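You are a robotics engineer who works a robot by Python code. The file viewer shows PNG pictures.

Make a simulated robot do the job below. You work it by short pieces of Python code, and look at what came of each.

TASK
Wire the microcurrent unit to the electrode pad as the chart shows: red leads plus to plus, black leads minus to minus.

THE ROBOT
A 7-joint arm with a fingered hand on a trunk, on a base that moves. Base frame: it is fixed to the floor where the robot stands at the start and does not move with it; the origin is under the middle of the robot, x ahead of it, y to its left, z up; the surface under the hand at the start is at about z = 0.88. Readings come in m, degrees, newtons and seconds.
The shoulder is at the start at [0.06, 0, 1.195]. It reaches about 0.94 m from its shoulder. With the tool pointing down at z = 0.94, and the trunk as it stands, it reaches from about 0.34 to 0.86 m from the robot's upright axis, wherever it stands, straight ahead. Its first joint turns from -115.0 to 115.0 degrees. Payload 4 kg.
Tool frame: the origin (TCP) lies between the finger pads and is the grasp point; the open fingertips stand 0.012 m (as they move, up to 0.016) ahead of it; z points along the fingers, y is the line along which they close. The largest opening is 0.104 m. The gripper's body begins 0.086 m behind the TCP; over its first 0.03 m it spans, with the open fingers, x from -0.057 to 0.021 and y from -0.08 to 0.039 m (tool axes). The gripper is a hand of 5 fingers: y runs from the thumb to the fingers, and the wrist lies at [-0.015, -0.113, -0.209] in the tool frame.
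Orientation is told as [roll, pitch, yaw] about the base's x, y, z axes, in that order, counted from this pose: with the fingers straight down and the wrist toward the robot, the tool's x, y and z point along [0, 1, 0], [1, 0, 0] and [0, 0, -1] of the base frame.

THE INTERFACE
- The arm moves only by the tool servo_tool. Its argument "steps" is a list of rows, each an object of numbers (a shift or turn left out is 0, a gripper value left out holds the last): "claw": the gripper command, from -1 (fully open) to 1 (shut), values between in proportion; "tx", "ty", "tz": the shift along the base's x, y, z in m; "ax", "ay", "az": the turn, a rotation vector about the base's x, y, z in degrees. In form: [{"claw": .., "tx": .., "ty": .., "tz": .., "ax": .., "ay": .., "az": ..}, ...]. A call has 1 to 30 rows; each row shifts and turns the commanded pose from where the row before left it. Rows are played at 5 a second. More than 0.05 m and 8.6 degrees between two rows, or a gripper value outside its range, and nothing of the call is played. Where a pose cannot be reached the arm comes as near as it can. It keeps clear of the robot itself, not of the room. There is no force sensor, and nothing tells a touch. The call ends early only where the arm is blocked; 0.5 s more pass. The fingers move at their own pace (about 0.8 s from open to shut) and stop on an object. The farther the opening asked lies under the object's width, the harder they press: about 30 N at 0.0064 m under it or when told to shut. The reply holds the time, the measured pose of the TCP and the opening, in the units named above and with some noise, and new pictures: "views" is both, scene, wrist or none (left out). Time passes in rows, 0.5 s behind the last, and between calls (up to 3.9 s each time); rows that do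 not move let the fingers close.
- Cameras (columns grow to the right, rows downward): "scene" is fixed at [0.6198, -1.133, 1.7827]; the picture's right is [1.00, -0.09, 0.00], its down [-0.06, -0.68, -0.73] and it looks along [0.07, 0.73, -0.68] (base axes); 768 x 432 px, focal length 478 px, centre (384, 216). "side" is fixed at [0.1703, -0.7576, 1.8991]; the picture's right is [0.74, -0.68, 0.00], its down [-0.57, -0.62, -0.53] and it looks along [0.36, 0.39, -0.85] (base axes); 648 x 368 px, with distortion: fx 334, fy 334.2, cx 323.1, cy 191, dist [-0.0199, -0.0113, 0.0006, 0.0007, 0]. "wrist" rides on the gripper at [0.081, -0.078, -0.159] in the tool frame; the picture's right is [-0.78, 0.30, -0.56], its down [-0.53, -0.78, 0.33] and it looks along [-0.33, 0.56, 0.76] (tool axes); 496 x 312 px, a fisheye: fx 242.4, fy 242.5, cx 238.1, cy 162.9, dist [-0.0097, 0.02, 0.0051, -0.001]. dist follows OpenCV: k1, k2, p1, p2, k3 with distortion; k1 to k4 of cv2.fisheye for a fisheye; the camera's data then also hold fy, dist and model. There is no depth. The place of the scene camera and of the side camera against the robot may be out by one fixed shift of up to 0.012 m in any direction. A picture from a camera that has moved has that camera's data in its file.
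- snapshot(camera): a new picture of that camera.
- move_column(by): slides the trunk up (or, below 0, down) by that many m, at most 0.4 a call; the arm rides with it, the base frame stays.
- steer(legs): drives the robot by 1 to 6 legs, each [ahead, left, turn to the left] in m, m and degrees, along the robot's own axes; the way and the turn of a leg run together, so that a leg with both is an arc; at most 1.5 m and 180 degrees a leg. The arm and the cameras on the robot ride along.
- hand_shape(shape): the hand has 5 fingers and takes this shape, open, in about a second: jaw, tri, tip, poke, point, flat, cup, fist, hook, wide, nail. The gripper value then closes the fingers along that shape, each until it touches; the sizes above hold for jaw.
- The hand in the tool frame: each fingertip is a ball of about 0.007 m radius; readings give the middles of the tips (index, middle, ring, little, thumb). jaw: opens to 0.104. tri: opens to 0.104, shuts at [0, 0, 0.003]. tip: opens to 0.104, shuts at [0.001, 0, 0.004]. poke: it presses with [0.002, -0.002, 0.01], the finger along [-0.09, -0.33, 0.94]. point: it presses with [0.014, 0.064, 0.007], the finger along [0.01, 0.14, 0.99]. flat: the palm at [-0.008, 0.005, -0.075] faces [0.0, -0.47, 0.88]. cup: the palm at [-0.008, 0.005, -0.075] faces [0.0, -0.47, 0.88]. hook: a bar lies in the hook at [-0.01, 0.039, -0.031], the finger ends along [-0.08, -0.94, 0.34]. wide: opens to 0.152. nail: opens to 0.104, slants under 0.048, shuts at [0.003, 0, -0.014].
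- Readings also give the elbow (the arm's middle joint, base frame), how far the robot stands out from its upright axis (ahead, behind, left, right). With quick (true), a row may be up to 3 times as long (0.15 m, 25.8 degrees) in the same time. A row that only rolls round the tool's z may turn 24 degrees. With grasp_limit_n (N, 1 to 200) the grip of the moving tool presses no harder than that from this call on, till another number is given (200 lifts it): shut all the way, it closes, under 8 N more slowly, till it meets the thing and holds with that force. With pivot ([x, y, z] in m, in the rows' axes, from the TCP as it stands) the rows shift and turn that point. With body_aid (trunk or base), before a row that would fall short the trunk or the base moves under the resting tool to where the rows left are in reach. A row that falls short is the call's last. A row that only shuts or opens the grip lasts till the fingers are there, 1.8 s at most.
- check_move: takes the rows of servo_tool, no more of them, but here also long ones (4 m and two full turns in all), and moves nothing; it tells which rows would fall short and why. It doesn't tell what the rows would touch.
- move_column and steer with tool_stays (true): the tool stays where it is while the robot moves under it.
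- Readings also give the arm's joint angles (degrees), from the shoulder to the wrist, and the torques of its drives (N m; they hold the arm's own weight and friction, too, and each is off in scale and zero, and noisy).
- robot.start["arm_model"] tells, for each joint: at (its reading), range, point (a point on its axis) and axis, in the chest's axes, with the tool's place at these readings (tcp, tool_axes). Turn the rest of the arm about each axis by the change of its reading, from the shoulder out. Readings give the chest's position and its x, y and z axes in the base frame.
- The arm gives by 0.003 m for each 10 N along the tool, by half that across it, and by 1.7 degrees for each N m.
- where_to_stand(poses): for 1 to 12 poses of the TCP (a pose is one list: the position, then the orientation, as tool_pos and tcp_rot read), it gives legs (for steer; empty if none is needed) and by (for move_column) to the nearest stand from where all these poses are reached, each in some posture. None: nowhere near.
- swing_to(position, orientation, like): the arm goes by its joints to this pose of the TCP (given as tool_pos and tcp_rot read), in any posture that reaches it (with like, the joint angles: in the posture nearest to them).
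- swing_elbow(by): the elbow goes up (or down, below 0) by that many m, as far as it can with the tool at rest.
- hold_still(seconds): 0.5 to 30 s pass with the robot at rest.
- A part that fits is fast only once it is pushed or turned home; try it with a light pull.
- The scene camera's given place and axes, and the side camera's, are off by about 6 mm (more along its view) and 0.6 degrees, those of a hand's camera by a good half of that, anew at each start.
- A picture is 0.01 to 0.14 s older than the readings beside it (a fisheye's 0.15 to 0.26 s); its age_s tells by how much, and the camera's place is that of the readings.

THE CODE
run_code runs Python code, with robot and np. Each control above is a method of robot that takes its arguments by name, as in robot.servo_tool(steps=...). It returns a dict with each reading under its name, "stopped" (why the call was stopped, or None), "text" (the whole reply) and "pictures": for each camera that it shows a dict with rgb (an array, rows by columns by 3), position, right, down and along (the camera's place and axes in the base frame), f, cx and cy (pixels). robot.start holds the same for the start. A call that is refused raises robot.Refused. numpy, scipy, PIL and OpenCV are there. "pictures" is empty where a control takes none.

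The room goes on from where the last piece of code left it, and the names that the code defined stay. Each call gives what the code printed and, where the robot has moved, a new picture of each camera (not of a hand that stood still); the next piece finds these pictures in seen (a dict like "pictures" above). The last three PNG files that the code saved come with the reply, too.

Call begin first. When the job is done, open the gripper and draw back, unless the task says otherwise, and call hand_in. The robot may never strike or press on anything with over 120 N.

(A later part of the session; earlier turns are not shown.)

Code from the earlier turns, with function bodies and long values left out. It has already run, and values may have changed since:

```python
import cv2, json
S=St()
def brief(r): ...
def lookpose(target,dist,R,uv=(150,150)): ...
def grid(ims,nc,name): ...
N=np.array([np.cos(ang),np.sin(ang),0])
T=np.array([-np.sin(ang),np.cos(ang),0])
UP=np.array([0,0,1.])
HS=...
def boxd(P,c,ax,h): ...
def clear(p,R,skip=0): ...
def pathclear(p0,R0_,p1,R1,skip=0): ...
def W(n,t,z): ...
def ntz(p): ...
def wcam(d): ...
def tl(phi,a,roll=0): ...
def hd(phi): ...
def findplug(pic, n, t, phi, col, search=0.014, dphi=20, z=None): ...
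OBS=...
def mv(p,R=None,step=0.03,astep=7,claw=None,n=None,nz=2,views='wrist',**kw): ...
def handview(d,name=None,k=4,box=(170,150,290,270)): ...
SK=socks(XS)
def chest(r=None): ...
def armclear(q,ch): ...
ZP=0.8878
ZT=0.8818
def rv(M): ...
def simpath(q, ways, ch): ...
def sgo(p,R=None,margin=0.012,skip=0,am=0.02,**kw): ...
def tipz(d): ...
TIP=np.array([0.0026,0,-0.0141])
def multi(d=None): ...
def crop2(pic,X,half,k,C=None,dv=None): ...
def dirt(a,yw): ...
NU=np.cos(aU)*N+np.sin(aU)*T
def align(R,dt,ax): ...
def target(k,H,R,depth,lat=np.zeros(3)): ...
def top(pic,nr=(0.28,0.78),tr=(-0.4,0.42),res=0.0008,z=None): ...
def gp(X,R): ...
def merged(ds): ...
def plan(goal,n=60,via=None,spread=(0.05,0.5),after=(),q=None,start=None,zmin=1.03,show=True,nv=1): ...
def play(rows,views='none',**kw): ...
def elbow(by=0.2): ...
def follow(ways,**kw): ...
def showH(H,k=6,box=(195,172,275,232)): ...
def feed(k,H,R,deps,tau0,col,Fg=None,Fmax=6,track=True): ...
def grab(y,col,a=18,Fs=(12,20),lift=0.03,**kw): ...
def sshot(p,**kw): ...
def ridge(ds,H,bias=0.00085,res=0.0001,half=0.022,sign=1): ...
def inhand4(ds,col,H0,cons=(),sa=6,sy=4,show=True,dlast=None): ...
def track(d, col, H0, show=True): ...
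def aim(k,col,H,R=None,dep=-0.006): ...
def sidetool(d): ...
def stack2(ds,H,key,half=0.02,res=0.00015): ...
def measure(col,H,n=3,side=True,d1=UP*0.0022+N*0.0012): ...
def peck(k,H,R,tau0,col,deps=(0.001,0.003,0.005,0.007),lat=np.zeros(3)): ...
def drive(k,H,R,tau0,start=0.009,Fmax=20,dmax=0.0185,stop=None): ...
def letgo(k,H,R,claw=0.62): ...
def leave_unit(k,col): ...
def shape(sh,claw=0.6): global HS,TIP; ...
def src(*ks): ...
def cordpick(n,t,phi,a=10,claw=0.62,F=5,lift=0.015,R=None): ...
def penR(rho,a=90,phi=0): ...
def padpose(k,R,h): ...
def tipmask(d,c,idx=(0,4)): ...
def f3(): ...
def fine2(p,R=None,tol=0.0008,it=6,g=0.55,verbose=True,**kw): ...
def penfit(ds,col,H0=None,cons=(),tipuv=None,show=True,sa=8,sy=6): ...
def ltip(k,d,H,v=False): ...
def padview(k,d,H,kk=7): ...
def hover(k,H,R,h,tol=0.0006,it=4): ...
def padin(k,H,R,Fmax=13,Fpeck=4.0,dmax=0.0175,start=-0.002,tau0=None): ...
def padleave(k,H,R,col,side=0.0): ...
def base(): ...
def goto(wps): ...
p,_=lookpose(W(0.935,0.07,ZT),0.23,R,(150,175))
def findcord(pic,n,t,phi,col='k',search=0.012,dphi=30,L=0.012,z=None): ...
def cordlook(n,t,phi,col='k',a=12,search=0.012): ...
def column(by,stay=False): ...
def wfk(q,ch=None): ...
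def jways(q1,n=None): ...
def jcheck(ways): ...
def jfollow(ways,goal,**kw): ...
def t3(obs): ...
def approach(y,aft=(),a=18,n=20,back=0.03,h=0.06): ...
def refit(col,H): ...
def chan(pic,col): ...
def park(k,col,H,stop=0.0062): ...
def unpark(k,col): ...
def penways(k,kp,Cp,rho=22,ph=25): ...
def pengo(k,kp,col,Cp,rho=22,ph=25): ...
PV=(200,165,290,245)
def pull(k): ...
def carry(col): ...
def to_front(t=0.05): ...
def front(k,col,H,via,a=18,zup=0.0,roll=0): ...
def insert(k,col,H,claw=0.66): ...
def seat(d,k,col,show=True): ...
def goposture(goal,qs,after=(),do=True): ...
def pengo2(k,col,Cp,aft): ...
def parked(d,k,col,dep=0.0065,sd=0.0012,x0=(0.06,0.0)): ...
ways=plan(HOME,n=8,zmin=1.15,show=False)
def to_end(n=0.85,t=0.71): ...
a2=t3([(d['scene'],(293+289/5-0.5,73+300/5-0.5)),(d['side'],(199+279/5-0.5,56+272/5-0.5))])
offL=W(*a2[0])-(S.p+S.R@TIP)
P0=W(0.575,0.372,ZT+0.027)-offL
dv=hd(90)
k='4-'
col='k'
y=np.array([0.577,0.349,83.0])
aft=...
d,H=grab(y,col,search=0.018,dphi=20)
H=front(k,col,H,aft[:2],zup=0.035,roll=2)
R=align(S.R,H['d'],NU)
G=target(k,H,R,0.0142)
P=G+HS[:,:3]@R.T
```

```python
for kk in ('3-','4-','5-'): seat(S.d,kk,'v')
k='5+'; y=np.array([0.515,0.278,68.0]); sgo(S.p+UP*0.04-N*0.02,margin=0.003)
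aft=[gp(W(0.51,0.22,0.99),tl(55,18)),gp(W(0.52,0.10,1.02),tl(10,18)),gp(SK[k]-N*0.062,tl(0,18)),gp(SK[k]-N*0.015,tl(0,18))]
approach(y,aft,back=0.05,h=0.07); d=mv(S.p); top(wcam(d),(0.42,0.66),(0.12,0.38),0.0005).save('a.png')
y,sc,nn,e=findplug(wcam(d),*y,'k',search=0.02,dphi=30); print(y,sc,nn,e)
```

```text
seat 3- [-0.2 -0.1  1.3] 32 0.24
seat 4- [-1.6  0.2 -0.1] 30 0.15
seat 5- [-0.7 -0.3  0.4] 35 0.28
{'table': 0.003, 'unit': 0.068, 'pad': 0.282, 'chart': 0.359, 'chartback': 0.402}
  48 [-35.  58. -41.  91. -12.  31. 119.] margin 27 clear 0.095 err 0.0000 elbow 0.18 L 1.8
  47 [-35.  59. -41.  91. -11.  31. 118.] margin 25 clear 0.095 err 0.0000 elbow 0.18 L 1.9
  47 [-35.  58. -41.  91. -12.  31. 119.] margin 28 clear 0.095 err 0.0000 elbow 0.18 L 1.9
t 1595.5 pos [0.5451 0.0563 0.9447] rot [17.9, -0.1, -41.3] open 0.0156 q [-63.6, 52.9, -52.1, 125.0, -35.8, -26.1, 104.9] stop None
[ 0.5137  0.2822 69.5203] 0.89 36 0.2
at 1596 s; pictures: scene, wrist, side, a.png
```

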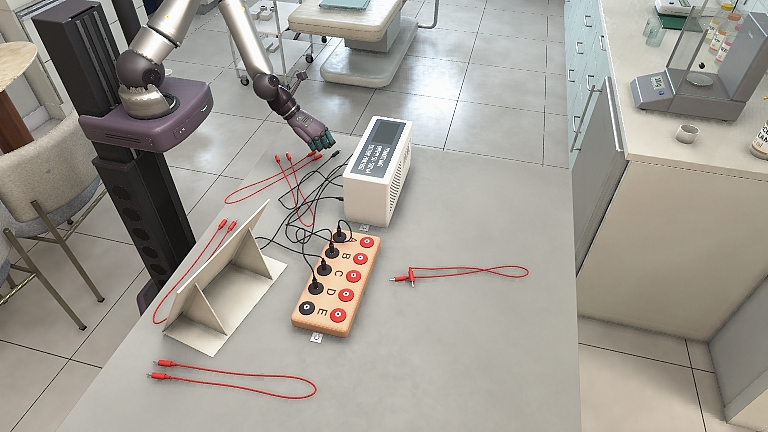

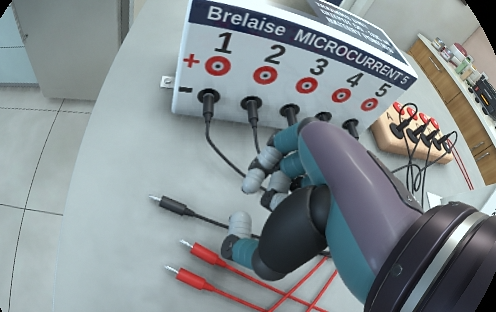

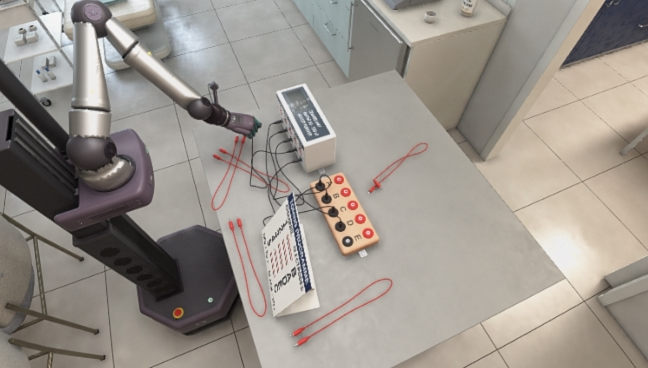

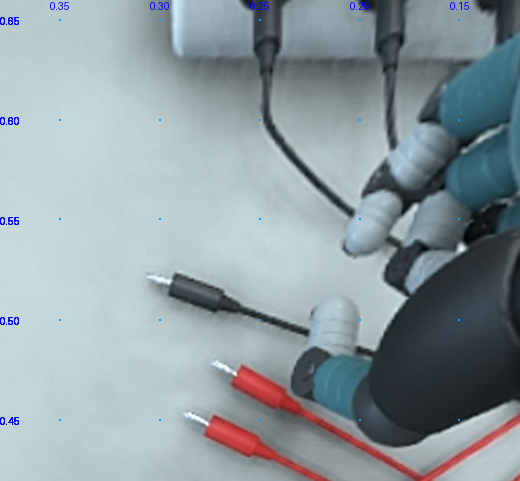

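```python
d,H=grab(y,col); S.off=np.zeros(3); H=front(k,col,H,aft[:2])
for kk in ('3-','4-','5-'): seat(merged(S.ds) if False else S.ds[-1],kk,'v')
```

```text
plug [ 0.5139  0.2824 69.7987] 0.85 36 0.23
down z/F 2.3/0.5 0.8/0.6 0.9/0.2 0.3/2.7 err [-0.3  0.5  0.3]
open 0.0071 idx [0.0034, 0.0093, -0.0139] thb [0.0026, -0.0133, -0.0155] z -0.1
open 0.0049 idx [0.0039, 0.0084, -0.0136] thb [0.0026, -0.0133, -0.0155]
inhand s 1.1 y 0.4 e 2.0 a 19.7 yaw -1.6 n 27 rms 0.24 tip [28.9 -3.  -3.2] open 0.0049
  track dC [ 0.   0.1 -0. ] da -0.2 dyaw 0.1 n 27 rms 0.55 dtip [ 0.1  0.2 -0.1]
  track dC [ 0. -0.  0.] da -0.1 dyaw 0.1 n 27 rms 0.56 dtip [ 0.  0. -0.]
  ridge [(np.float64(0.1), 61), (np.float64(-0.4), 127)]
fused C [  3.7  -2.1 -12.2] e 2.1 a 19.3 yaw -1.3 sc 0.998 n 27 rms 0.50 tip [29.  -2.7 -3.3] [ 0.3  0.3 -0.  -0.3  0.4 -0.5  0.7]
  ridge [(np.float64(0.3), 62), (np.float64(-0.3), 126)]
fused C [  3.2  -1.6 -11.2] e 3.2 a 15.7 yaw -3.1 sc 1.003 n 27 rms 0.55 tip [28.9 -3.  -4. ] [ 0.8  0.8 -0.7 -0.8  0.7 -0.7  1.7]
open 5.3 idx [  3.6   8.3 -13.7] mid [ -8.9  -2.  -59.7] thb [  2.6 -13.3 -15.5]
t 1615.8 pos [ 0.5311 -0.1403  0.9609] rot [19.8, 0.2, -110.9] open 0.0053 q [-43.7, 53.2, -46.1, 107.9, -13.8, 22.6, 124.9] stop None
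seat 3- [-0.4  0.3  0.1] 33 0.16
seat 4- [-0.5  0.3 -0. ] 33 0.17
seat 5- [-0.6 -0.3  0.3] 36 0.19
at 1616 s; pictures: scene, wrist, side, a.png, b.png
```

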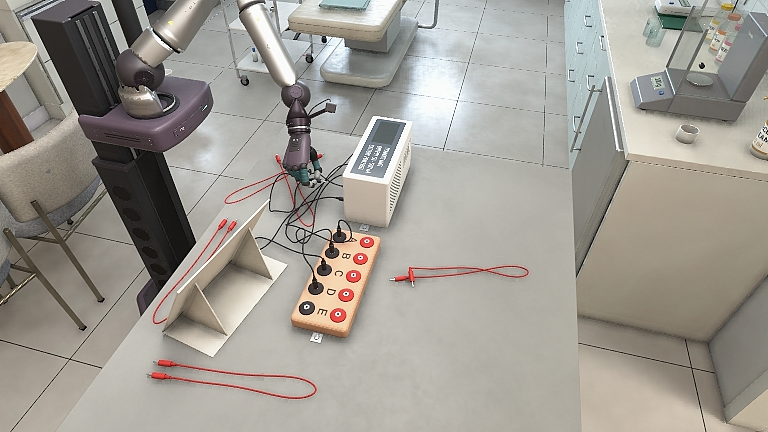

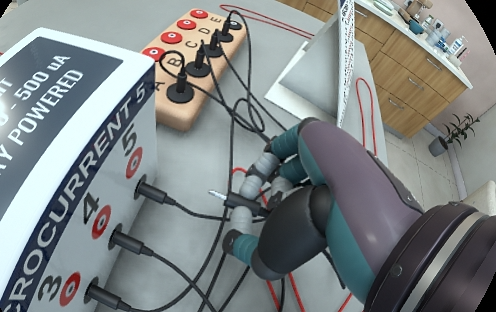

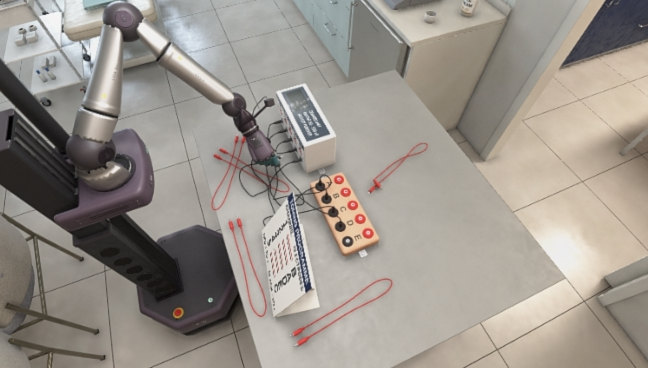

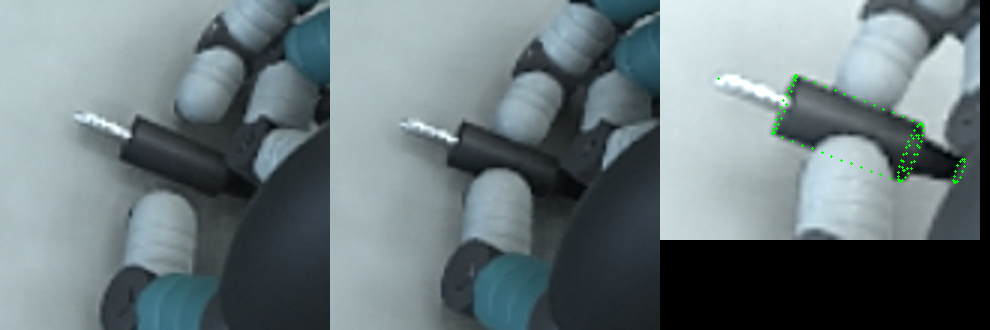

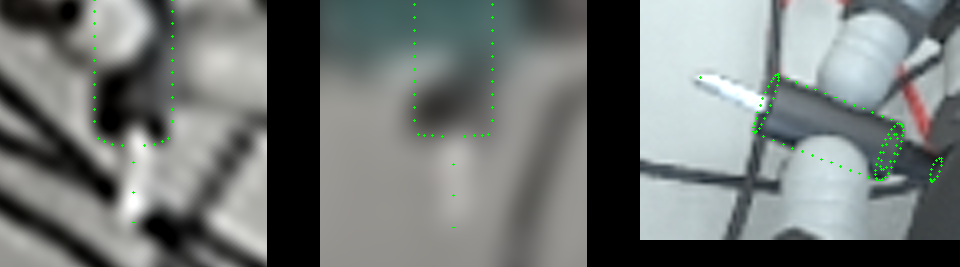

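```python
H['d']=dirt(18.5,-1.7); H['C']=np.array([0.029,-0.0028,-0.0034])-H['d']*0.0268
def penways(k,kp,Cp,rho=22,ph=15):
    R=penR(rho); Rp=tl(ph,0); Rm=cv2.Rodrigues(rv(Rp@R.T)*0.5)[0]@R; c=ntz(SK[k]); cp=ntz(SK[kp])
    return [gp(Cp,R),gp(Cp-N*0.04,R),gp(W(0.575,c[1]-0.07,1.03),Rm),gp(W(0.635,max(cp[1],-0.13),1.06),Rp),gp(W(cp[0]-0.007,cp[1],1.02),Rp),gp(SK[kp]+UP*0.015,Rp)]
def carry(col):
    mv(S.p-NU*0.024,step=0.012,nz=0,views='none')
    for w in S.aft[2:-1]: sgo(*w,margin=0.008,step=0.02,astep=6)
    d=mv(S.p); print(f3()); H=penfit([d],col); grid(S.ims+[showH(H,4,PV)],4,'a.png'); brief(S.last); return H
def topen(k,kp,Cp,ph=15,rho=22):
    aft=penways(k,kp,Cp,rho,ph); R=aft[0][1]; pre=gp(Cp-N*0.03+R[:,0]*0.06,R)
    ways=plan(pre,n=24,spread=(0.02,0.3),zmin=1.03); follow(ways,claw=0.55); elbow(0.15)
    q,mg,cl,we=simpath(np.array(S.last['joint angles']),[(S.p,S.R)]+aft,chest()); hc=min(min(pathclear(*a,*b).values()) for a,b in zip(aft[1:-2],aft[2:-1]))
    print('sim',q.round(),'mg %.0f cl %.3f err %.4f hand %.3f'%(mg,cl,we,hc))
    if mg<8 or cl<0.025 or we>0.002 or hc<0.012: raise RuntimeError('way poor')
    return aft
kp='E-'
if park(k,col,H):
    Cp,dp=unpark(k,col); aft=topen(k,kp,Cp,ph=10); print(pengo2(k,col,Cp,aft))
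```

```text
clear {'table': 0.086, 'unit': 0.009, 'pad': 0.078, 'chart': 0.19, 'chartback': 0.22}
  track dC [ 0. -0.  0.] da -0.1 dyaw 0.1 n 27 rms 0.27 dtip [ 0.1  0.1 -0. ]
aim [-3.6  0.9 -0. ]
[1.  0.  0.2]/0.4 [2.2 1.1 0.2]/0.2 [ 3.2 -0.   0.3]/1.2 [5.  0.5 0.5]/1.3 [6.4 0.4 0.5]/2.7 open 4.9 idx [  3.6   8.3 -13.7] mid [ -8.9  -2.  -59.7] thb [  3.1 -12.6 -14.8]
seat 5+ [-7.7  0.9 -0. ] 34 0.41
depth 5.4 lean -0.2 5.1 deg [ 0.3 -0.2] 33 0.36
  45 [-41.  65. -38. 118.  48. -48. 128.] margin 27 clear 0.123 err 0.0002 elbow 0.15 L 1.8
  39 [-53.  76. -52. 118.  46. -36. 144.] margin 23 clear 0.123 err 0.0000 elbow 0.09 L 1.5
  29 [-57.  82. -57. 118.  42. -31. 154.] margin 18 clear 0.123 err 0.0000 elbow 0.05 L 1.5
t 1632.4 pos [ 0.5709 -0.1754  1.0255] rot [89.9, 21.8, -109.4] open 0.023 q [-42.3, 65.2, -39.9, 118.4, 48.1, -46.7, 129.4] stop None
elbow [0.3724, 0.072, 1.3931] [-18.3, 54.5, -13.5, 118.4, 45.5, -63.8, 109.9] None
sim [  8.  83. -59.  49.  37.  43.  44.] mg 31 cl 0.031 err 0.0001 hand 0.025
  err [ 1.2  0.9 -3.9] [ 1.4  0.3 -2.1]
  err [ 2.4  3.8 -0.7] [ 0.9  2.6 -0. ] [ 1.2  0.4 -0.2]
parked depth 6.2 lean 6.4 -4.4 [ 2.3 -0. ] 23 0.51 tool C [ -1.4  -5.  -10.9] d [0.119 0.076 0.99 ]
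  err [-1.6 -1.9 -1.4] [-1.2 -1.1 -1. ] [-0.7 -1.2 -0.3]
parked depth 5.3 lean 9.2 -3.5 [1.8 0.2] 30 0.55 tool C [  3.4  -3.  -12.4] d [0.118 0.126 0.985]
False
at 1644 s; pictures: scene, wrist, side, b.png, a.png
```

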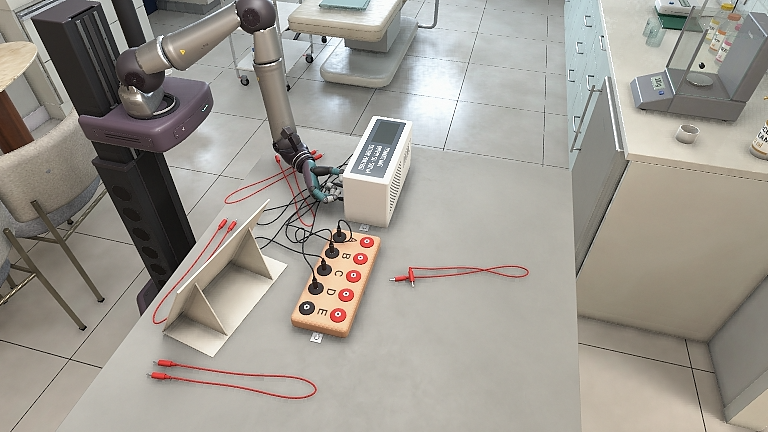

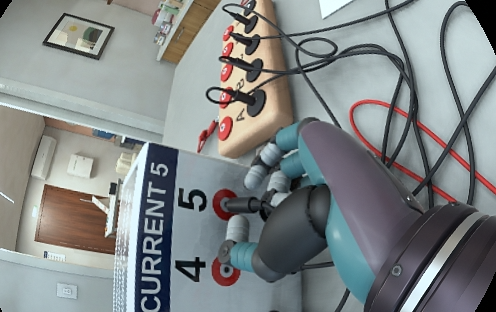

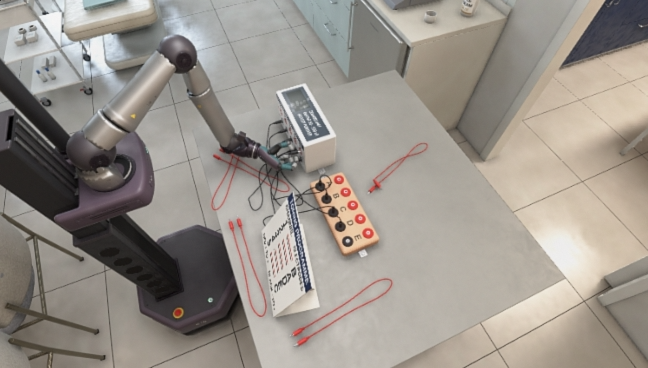

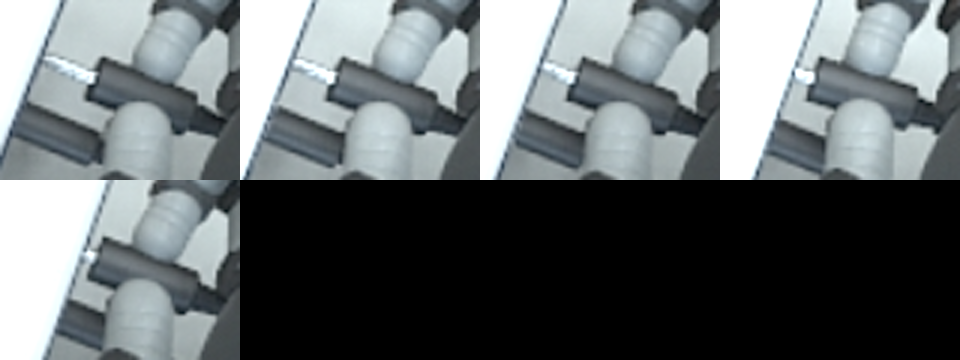

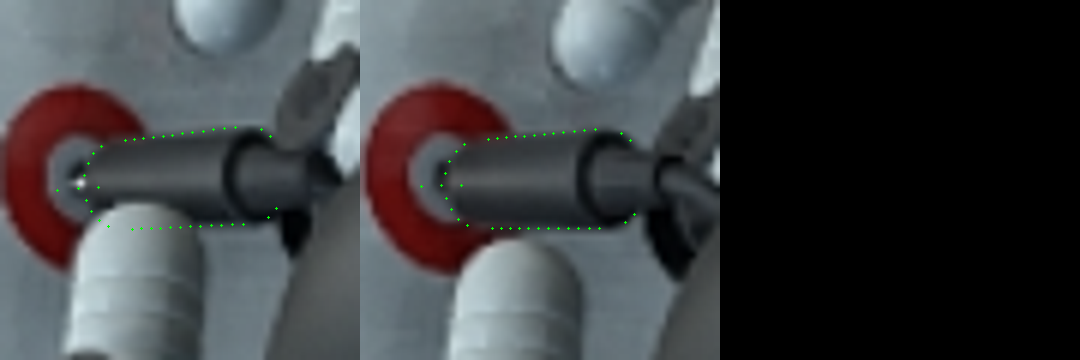

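```python
def padhover(kp,H):
    R=align(S.R,H['d'],-UP); print(clear(target(kp,H,R,0.014),R),simpath(np.array(S.last['joint angles']),[(S.p,S.R),(target(kp,H,R,0.02),R)],chest())); S.off=np.zeros(3)
    sgo(target(kp,H,R,-0.035),R,margin=0.003); d=hover(kp,H,R,0.014,it=2); print(armclear(S.last['joint angles'],chest())); padview(kp,d,H,7).save('b.png'); print(f3()); return R
pull(k); H=carry(col); k=kp; R=padhover(k,H)
```

```text
open 6.3 idx [  2.7   8.9 -13.2] mid [ -8.6  -3.6 -56. ] thb [  2.6 -13.1 -14.3]
open 4.3 idx [  2.7   8.9 -13.2] mid [ -9.2  -1.  -58.4] thb [  1.9 -13.6 -14.7] [-1.9 -2.6 -0.8]
open 3.8 idx [  3.4   8.1 -11.6] mid [ -9.2  -1.  -58.4] thb [  1.9 -13.6 -14.7] [-0.2  1.3 -1. ] [-16.7   0.3  -0.8]
open 3.1 idx [  3.4   8.1 -11.6] mid [ -9.1  -1.9 -59.2] thb [  1.9 -13.6 -14.7]
pen C [  4.5  -2.3 -11.1] a 86.8 yaw -0.2 sc 1.002 n 25 rms 0.11 tip [ 6.1 -2.4 15.7] [-1.5 -0.5 -0.4 -0.   0.1  0.3]
t 1658.9 pos [ 0.501  -0.509   1.0092] rot [0.0, -0.1, -99.4] open 0.0031 q [6.7, 72.5, -58.3, 53.1, 32.5, 46.3, 40.9] stop None
{'table': 0.048, 'unit': 0.178, 'pad': 0.008, 'chart': 0.053, 'chartback': 0.085} (array([  8.7791,  83.3595, -58.2813,  45.8408,  32.2373,  45.2026,  46.5715]), 43.84075821807188, 0.031, np.float64(1.4676699071810456e-05))
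hover err [ 0.6  1.4 -3.7] [-0.1  0.5 -1.1]
{'table': 0.234, 'unit': 0.167, 'pad': 0.194, 'chart': 0.057, 'chartback': 0.139}
open 3.1 idx [  3.4   8.1 -11.6] mid [ -9.1  -1.9 -59.2] thb [  1.9 -13.6 -14.7]
at 1661 s; pictures: scene, wrist, side, a.png, b.png
```

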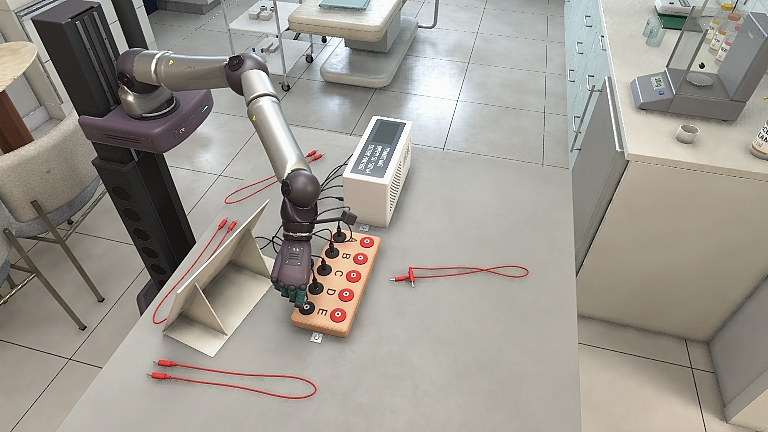

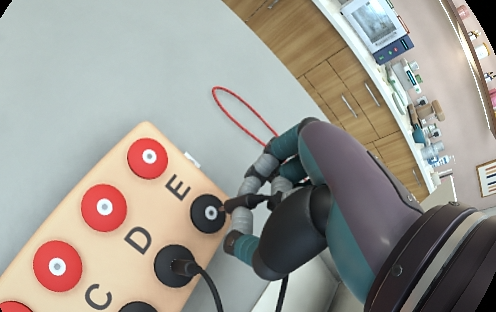

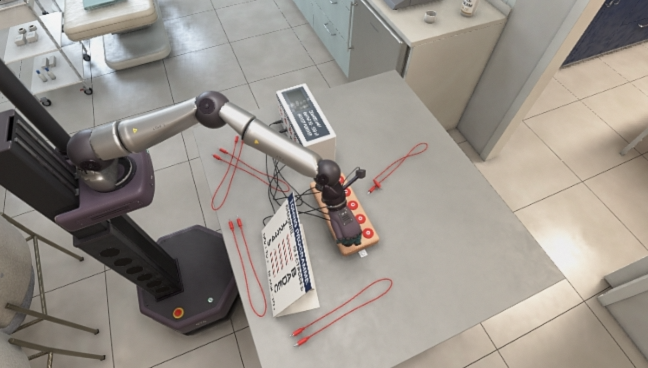

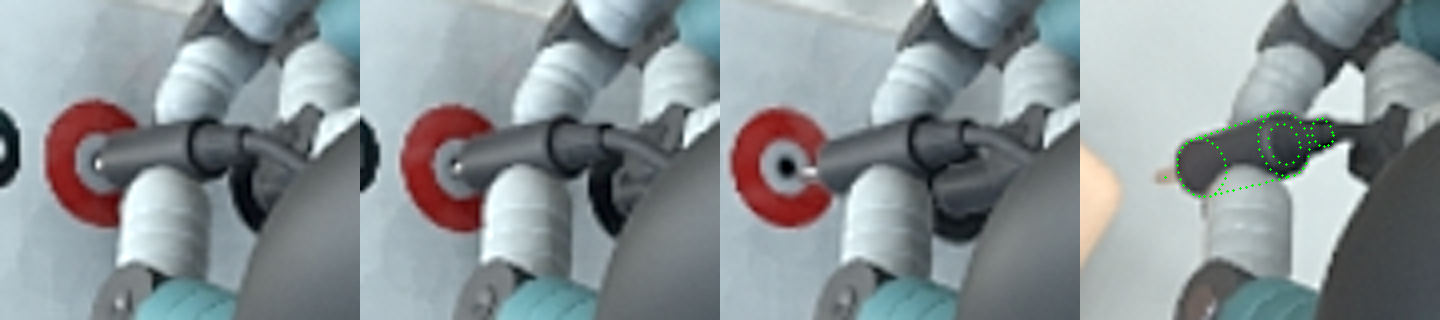

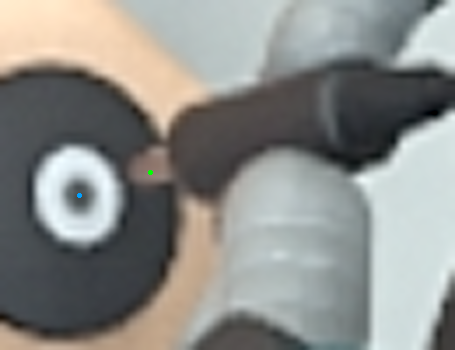

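```python
H=penfit([S.d],col,H0=H,tipuv=np.array([219.8,208.7])); R=align(S.R,H['d'],-UP)
d=hover(k,H,R,0.005,it=5); padview(k,d,H,7).save('b.png'); d=padin(k,H,R,Fmax=12.5)
```

```text
pen C [  4.7  -2.2 -11. ] a 84.8 yaw -0.9 sc 0.999 n 25 rms 0.22 tip [ 7.1 -2.7 15.7] [-1.5 -0.7 -0.6 -0.2 -0.1  0.4  0.1  0.2]
hover err [-0.3 -0.1 -1.2]
dep -2 z -4.3 lat [ 0.5 -0. ] F [-0.5  1.   1.4] open 0.0031
dep 0 z -1.6 lat [-0.4 -0.2] F [-0.3  0.6  0.9] open 0.0031
dep 2 z 0.3 lat [-0.6  0.5] F [-0.2  0.5  1.8] open 0.0031
dep 4 z 2.2 lat [-0.5 -0.2] F [-0.2 -0.5  2.8] open 0.0031
dep 6 z 3.5 lat [-0.6 -0.3] F [ 0.2 -0.8  3.6] open 0.0036
dep 8 z 5.3 lat [-0.5 -0.3] F [ 0.1 -0.7  3.8] open 0.0036
dep 10 z 6.9 lat [-0.6 -0.3] F [ 0.3 -0.9  4.9] open 0.0036
dep 12 z 8.6 lat [-0.2 -0.5] F [-0.7  0.4  7. ] open 0.0037
dep 14 z 9.8 lat [ 0.1 -0.4] F [-1.3 -0.2  8.5] open 0.0036
dep 16 z 10.6 lat [ 0.6 -0.4] F [-1.9  1.7 10.8] open 0.0041
dep 18 z 11.3 lat [ 0.6 -0.4] F [-2.7  0.8  9. ] open 0.0041
dep 20 z 14.0 lat [ 0.5 -0.4] F [-1.1 -0.1  8.5] open 0.0041
dep 22 z 15.0 lat [ 0.4 -0.3] F [-2.4  0.6 11.8] open 0.004
dep 24 z 15.1 lat [ 0.5 -0.3] F [-3.1 -0.5 15.2] open 0.0043
at 1670 s; pictures: scene, wrist, side, b.png, a.png
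```

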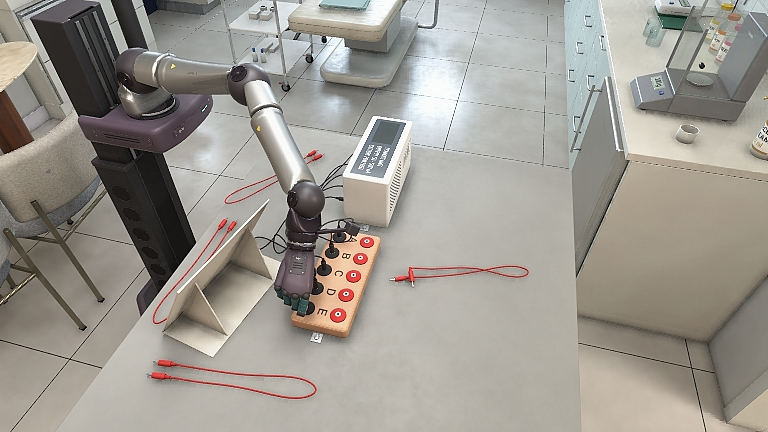

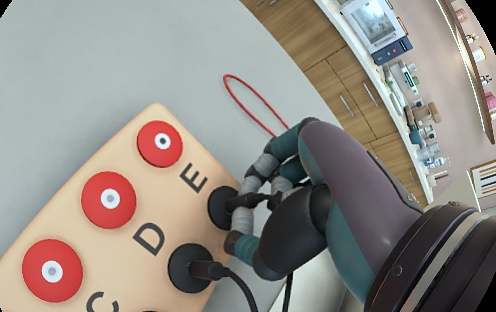

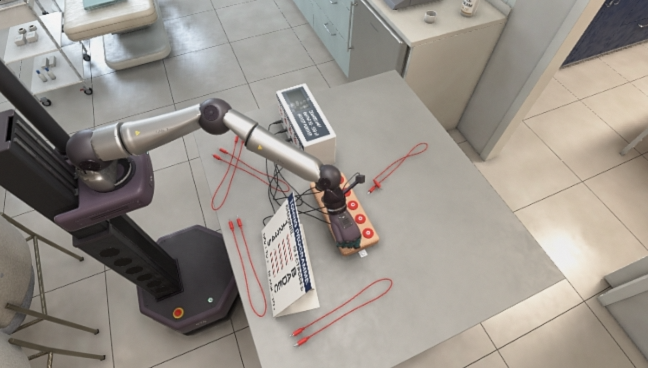

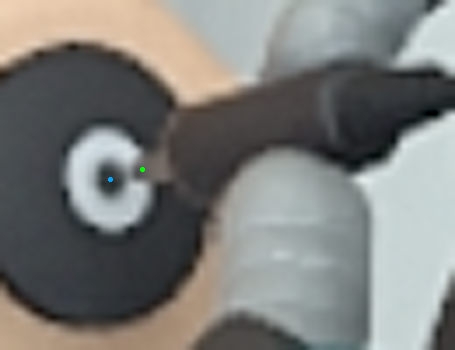

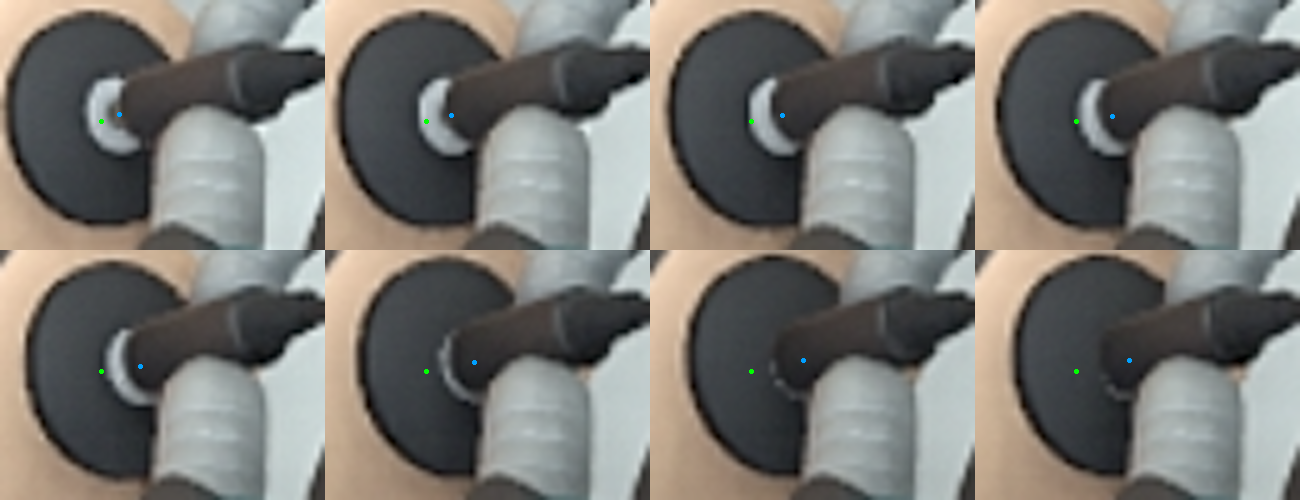

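```python
d=padleave(k,H,R,col); i0=crop2(wcam(d),SK[k]+UP*0.015,60,4)
sgo(S.p+UP*0.08+T*0.15); elbow(0.15)
R=tl(45,10); p,_=lookpose(W(0.43,0.17,ZP),0.30,R,(140,165)); ways=plan((p,R),n=16,zmin=1.08); follow(ways); d=mv(S.p); multi()
top(wcam(d),(0.27,0.66),(-0.12,0.40),0.0005).save('a.png'); crop2(wcam(d),W(0.41,0.155,ZP),45,8).save('b.png')
```

```text
elbow [0.3145, -0.0656, 1.4185] [12.4, 49.8, -4.1, 62.8, -38.7, 60.3, 81.3] None
Traceback (most recent call last):
  File "code193", line 3, in <module>
    R=tl(45,10); p,_=lookpose(W(0.43,0.17,ZP),0.30,R,(140,165)); ways=plan((p,R),n=16,zmin=1.08); follow(ways); d=mv(S.p); multi()
                     ~~~~~~~~^^^^^^^^^^^^^^^^^^^^^^^^^^^^^^^^^^
  File "code3", line 18, in lookpose
    c=dict(P0['wrist']); c['position']=np.zeros(3); M=R@Rc_tool; c['right'],c['down'],c['along']=M.T
           ~~^^^^^^^^^
IndexError: only integers, slices (`:`), ellipsis (`...`), numpy.newaxis (`None`) and integer or boolean arrays are valid indices
at 1678 s; pictures: scene, wrist, side
```

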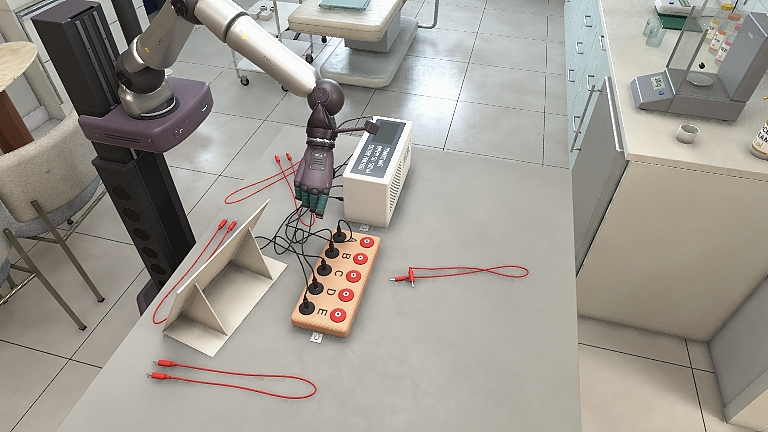

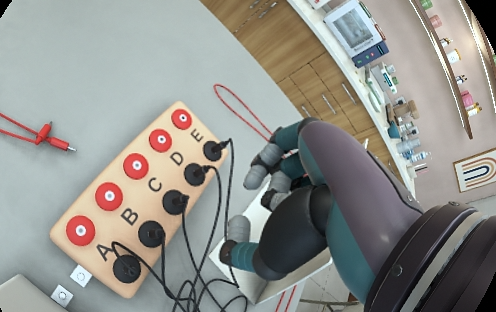

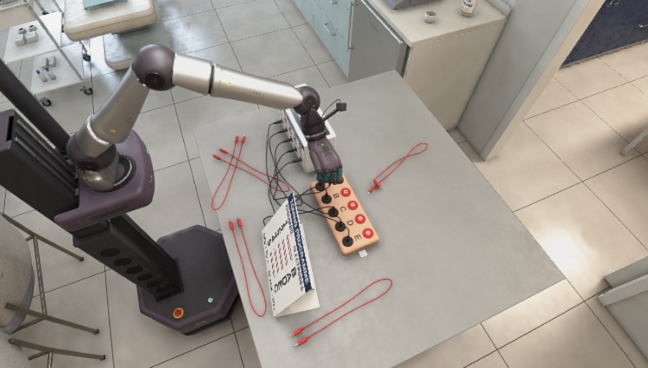

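```python
P0=robot.start['pictures']
R=tl(45,10); p,_=lookpose(W(0.43,0.17,ZP),0.30,R,(140,165)); ways=plan((p,R),n=16,zmin=1.08); follow(ways); d=mv(S.p); multi()
top(wcam(d),(0.27,0.66),(-0.12,0.40),0.0005).save('a.png'); crop2(wcam(d),W(0.41,0.155,ZP),45,8).save('b.png')
```

```text
15 [ -25.   14.    0.  151. -103.   32.  172.] margin 0 clear 0.189 err 0.0013 elbow 0.34 L 2.4
  15 [ -22.   14.    4.  151. -103.   33.  172.] margin 0 clear 0.198 err 0.0006 elbow 0.34 L 2.5
  14 [ -20.   14.    5.  151. -103.   33.  172.] margin 0 clear 0.198 err 0.0003 elbow 0.34 L 2.6
t 1682.5 pos [0.356  0.011  0.9942] rot [10.0, 0.1, -64.3] open 0.0235 q [-27.8, 13.0, -4.0, 151.2, -103.2, 30.7, 171.4] stop None
at 1683 s; pictures: scene, wrist, side, a.png, b.png
```

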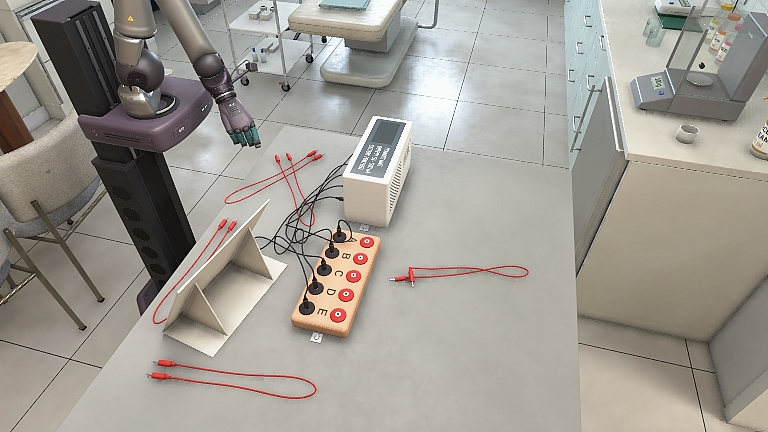

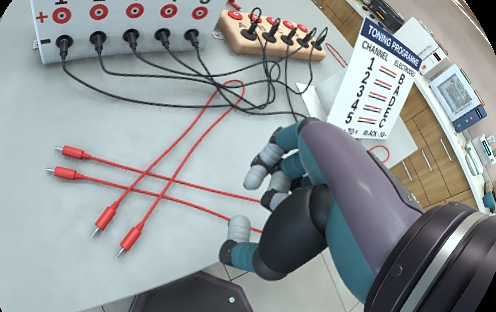

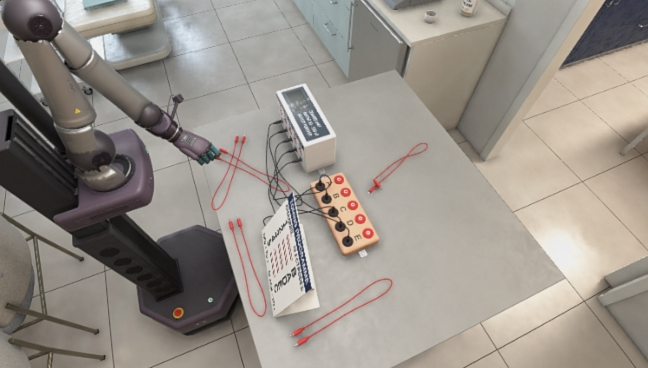

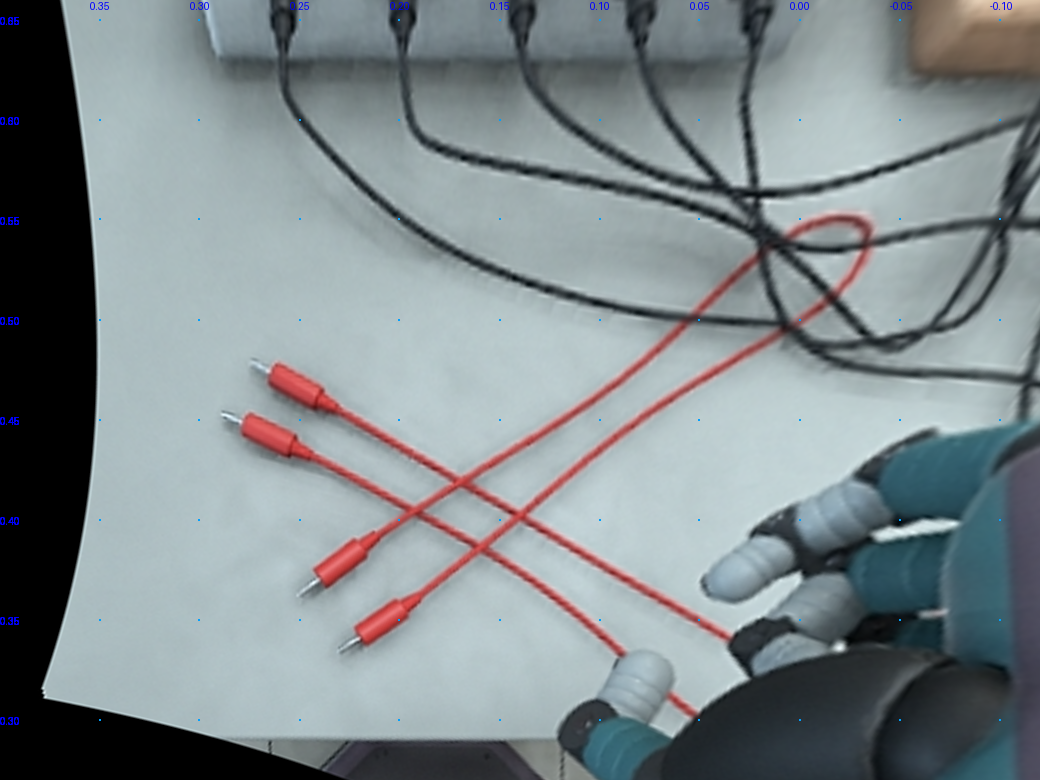

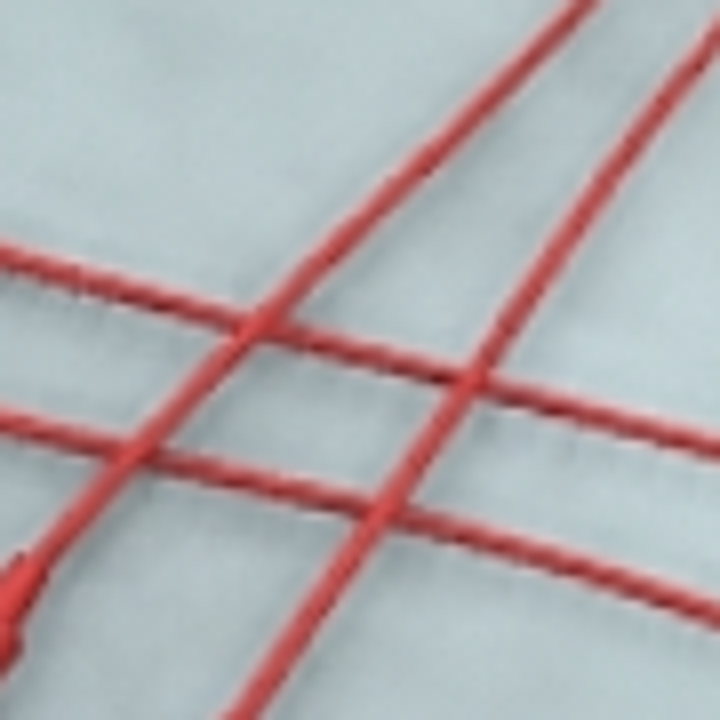

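```python
def nudge(n,t,dirh,dist,R,h=0.0035):
    sgo(*gp(W(n,t,ZP+0.04),R),margin=0.003); S.off=np.zeros(3); d=fine2(gp(W(n,t,ZP+0.016),R)[0],R,it=3,step=0.012); ims=[handview(d,k=3,box=(170,150,300,270))]
    d=mv(gp(W(n,t,ZP+h+0.002),R)[0]+S.off,step=0.004); z=tipz(d)
    if z>h+0.001: d=mv(S.p-UP*(z-h),nz=1)
    print('tipz',round(tipz(d)*1e3,1)); d=mv(S.p+hd(dirh)*dist,step=0.007); ims.append(handview(d,k=3,box=(170,150,300,270)))
    mv(S.p-hd(dirh)*0.004+UP*0.01,nz=0,views='none'); d=mv(S.p+UP*0.05,step=0.02); S.ims=ims; return d
R=tl(128,14); ways=plan(gp(W(0.385,0.19,1.0),R),n=20,zmin=1.0,after=[gp(W(0.35,0.2,ZP),R)]); follow(ways); shape('poke',None)
d=nudge(0.3685,0.2125,219,0.031,R); shape('nail',0.58); d=mv(S.p+hd(308)*0.02)
grid(S.ims+[top(wcam(d),(0.28,0.5),(0.1,0.32),0.0006)],3,'a.png'); brief(S.last)
ya=findplug(wcam(d),0.379,0.229,130,'r'); yb=findplug(wcam(d),0.33,0.193,128,'r',search=0.02,dphi=30); print(ya,yb)
```

```text
26 [-19.  53. -24. 134. -58. -58.  32.] margin 5 clear 0.144 err 0.0002 elbow 0.21 L 2.4
  25 [ 37.  56.  30. 134. -39. -21. -15.] margin 3 clear 0.144 err 0.0002 elbow 0.20 L 2.7
  14 [  54.   69.   48.  134. -164.   16.   98.] margin 0 clear 0.144 err 0.0028 elbow 0.13 L 1.8
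t 1688.0 pos [0.4246 0.0507 0.9888] rot [13.9, 0.0, 18.5] open 0.0235 q [-15.3, 26.3, -24.1, 133.1, -88.6, -43.7, 59.7] stop None
  err [-0.8  2.7 -2.7] [-1.2  0.2 -2.3] [ 0.8  1.4 -0.6]
tipz 3.9
t 1702.2 pos [0.3979 0.0462 0.9544] rot [14.0, 0.0, 18.5] open 0.0215 q [-10.8, 32.6, -22.6, 136.4, -80.2, -46.6, 46.1] stop None
(array([  0.3797,   0.2272, 126.743 ]), 0.96, 36, 0.2) (array([  0.3319,   0.1907, 141.246 ]), 0.97, 36, 0.14)
at 1702 s; pictures: scene, wrist, side, a.png
```

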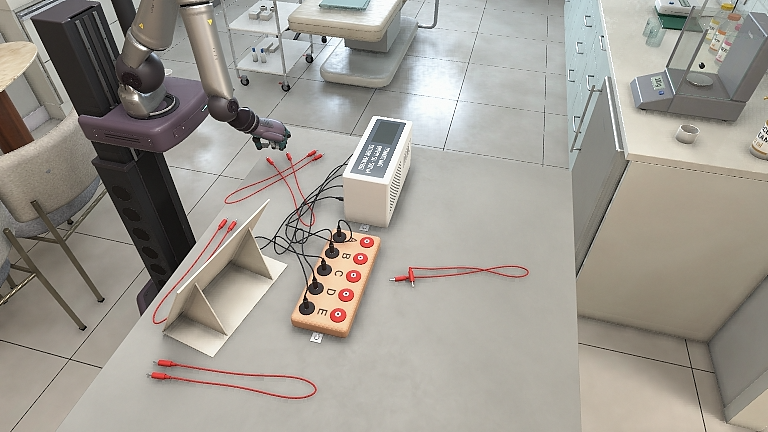

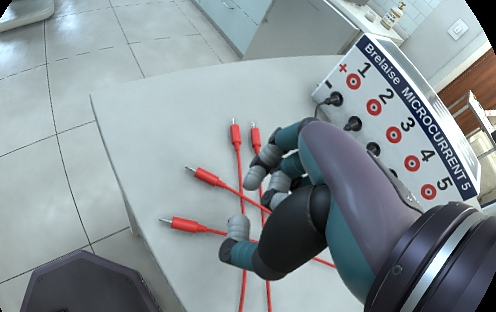

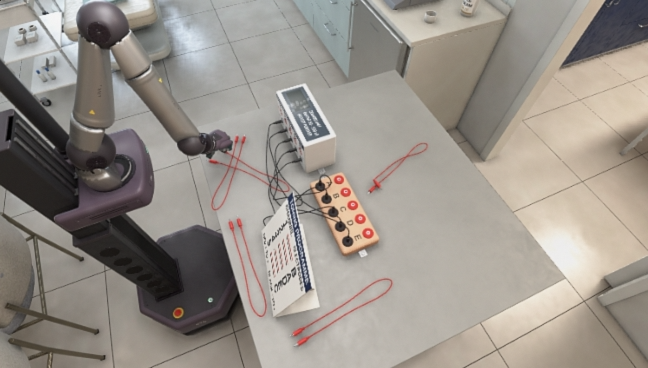

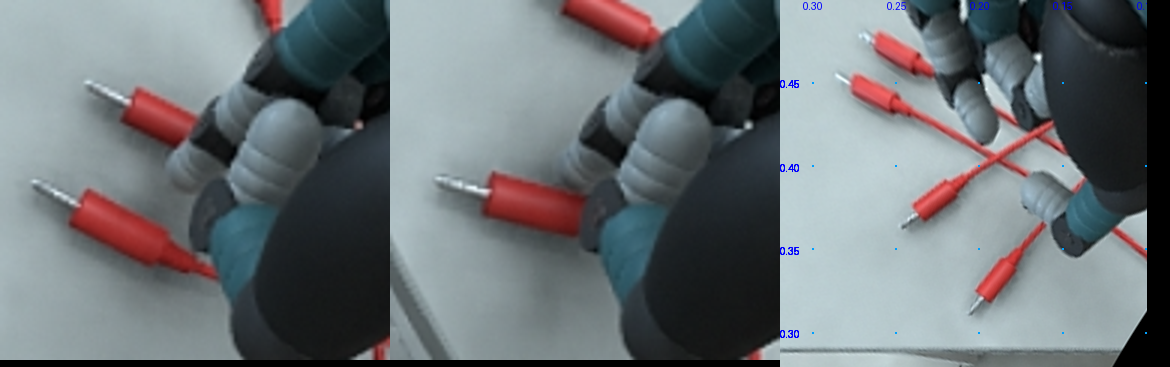

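```python
k='2+'; col='r'; y=ya[0]
aft=[gp(W(0.42,0.24,1.02),tl(100,18)),gp(W(0.50,0.21,1.03),tl(30,18)),gp(SK[k]-N*0.062,tl(0,18)),gp(SK[k]-N*0.015,tl(0,18))]
print(simpath(np.array(S.last['joint angles']),[(S.p,S.R),gp(W(y[0],y[1],ZP),tl(y[2],18))]+aft,chest()))
d,H=grab(y,col); S.off=np.zeros(3); H=front(k,col,H,aft[:2])
```

```text
(array([-61.5089,  79.2173, -69.3932,  81.1097,  34.6964,  52.0628, 100.9128]), 16.852740580943305, 0.096, np.float64(4.9482075318180334e-05))
plug [  0.3787   0.2281 127.2345] 0.97 36 0.23
down z/F 2.5/0.3 1.6/0.1 1.3/0.2 0.8/1.0 0.5/3.4 err [ 0.1 -0.5  0.6]
open 0.0078 idx [0.0038, 0.0089, -0.0138] thb [0.0028, -0.0128, -0.0155] z -0.5
open 0.0055 idx [0.0039, 0.0083, -0.0145] thb [0.0016, -0.0136, -0.0147]
inhand s 1.9 y 0.5 e 1.7 a 18.4 yaw -3.6 n 28 rms 0.19 tip [29.4 -4.  -4. ] open 0.0055
  track dC [ 0.1 -0.3  0.2] da -0.2 dyaw 0.8 n 27 rms 0.31 dtip [0.1 0.  0.1]
  track dC [-0. -0.  0.] da -0.0 dyaw 0.4 n 27 rms 0.39 dtip [-0.   0.2 -0. ]
  ridge [(np.float64(-0.0), 62), (np.float64(0.2), 69)]
fused C [  4.2  -2.7 -12.3] e 0.7 a 18.1 yaw -1.6 sc 0.989 n 26 rms 0.37 tip [29.7 -3.5 -4. ] [-0.2 -0.4 -0.  -0.4 -0.1  0.2 -0.4]
  ridge [(np.float64(-0.0), 62), (np.float64(0.2), 69)]
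fused C [  4.3  -2.7 -12.3] e 0.7 a 18.1 yaw -1.7 sc 0.989 n 26 rms 0.38 tip [29.7 -3.5 -4. ] [-0.2 -0.4  0.  -0.4 -0.1  0.2 -0.3]
open 4.4 idx [  4.    7.3 -12.1] mid [ -9.1  -3.2 -59.4] thb [  2.3 -12.3 -14.7]
t 1725.5 pos [0.5798 0.0052 0.9609] rot [18.1, 0.0, -112.8] open 0.0044 q [-70.8, 73.0, -67.4, 96.3, 30.5, 48.1, 105.6] stop None
at 1726 s; pictures: scene, wrist, side, a.png, b.png
```

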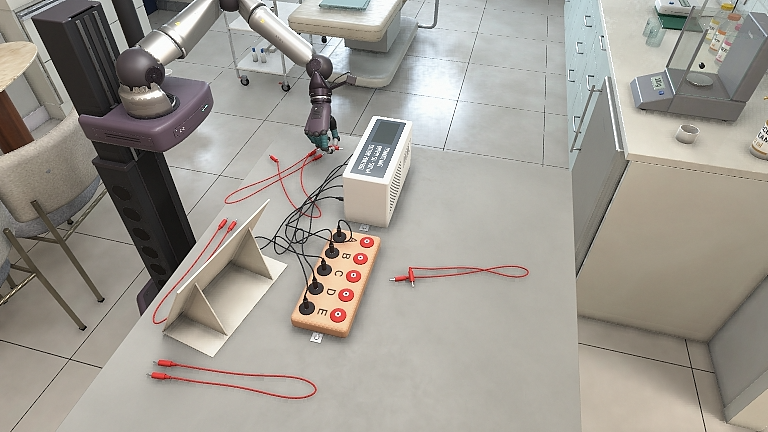

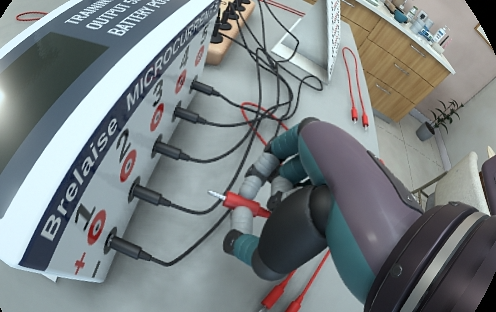

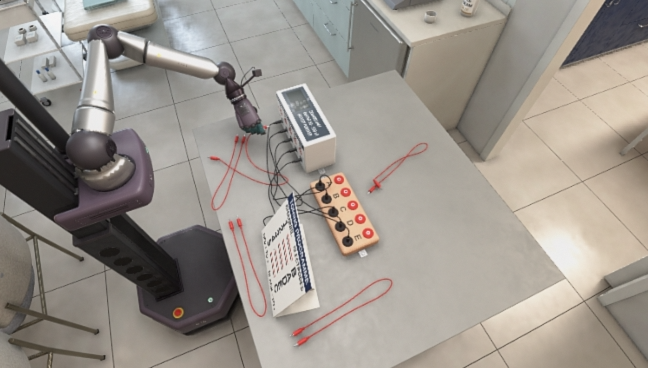

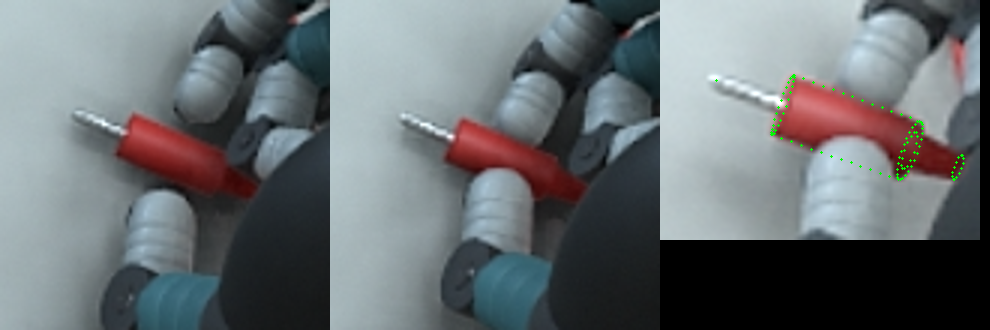

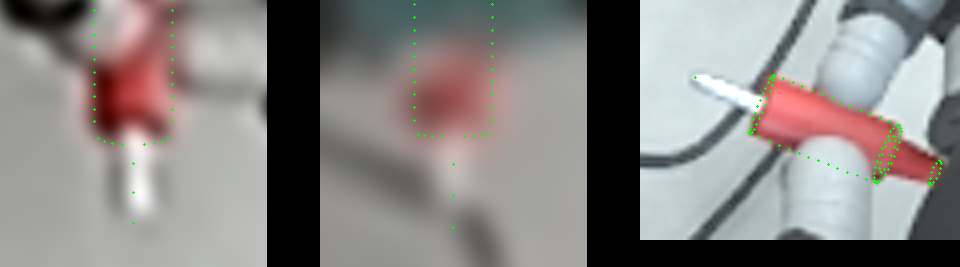

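```python
insert(k,col,H); brief(S.last)
```

```text
clear {'table': 0.085, 'unit': 0.009, 'pad': 0.215, 'chart': 0.332, 'chartback': 0.37}
  track dC [ 0.2 -0.   0.1] da 0.1 dyaw -0.2 n 27 rms 0.37 dtip [ 0.2 -0.1  0.1]
aim [-3.   2.2  0.3]
[0.7 1.6 0. ]/-0.0 [ 2.2  0.5 -0.3]/0.4 [ 4.5 -0.5 -1. ]/2.6 [ 6.1  0.4 -0.1]/3.2 [ 6.8  0.3 -0.2]/2.1 open 4.4 idx [  4.    8.4 -13.4] mid [ -9.1  -3.2 -59.4] thb [  2.6 -11.8 -14.9]
drive 8.2/3.3 10.0/6.5 10.9/8.5 11.7/10.5 15.7/7.0 15.7/10.6 15.9/12.9 16.5/14.6 18.5/16.4(lat 3) open 0.0048
seat 2+ [-0.3  0.2 -0. ] 28 0.28
t 1744.7 pos [ 0.6047 -0.0021  1.0008] rot [33.1, 0.2, -104.1] open 0.0176 q [-75.9, 70.9, -70.1, 105.0, 32.9, 28.8, 104.4] stop None
at 1745 s; pictures: scene, wrist, side, b.png, a.png
```

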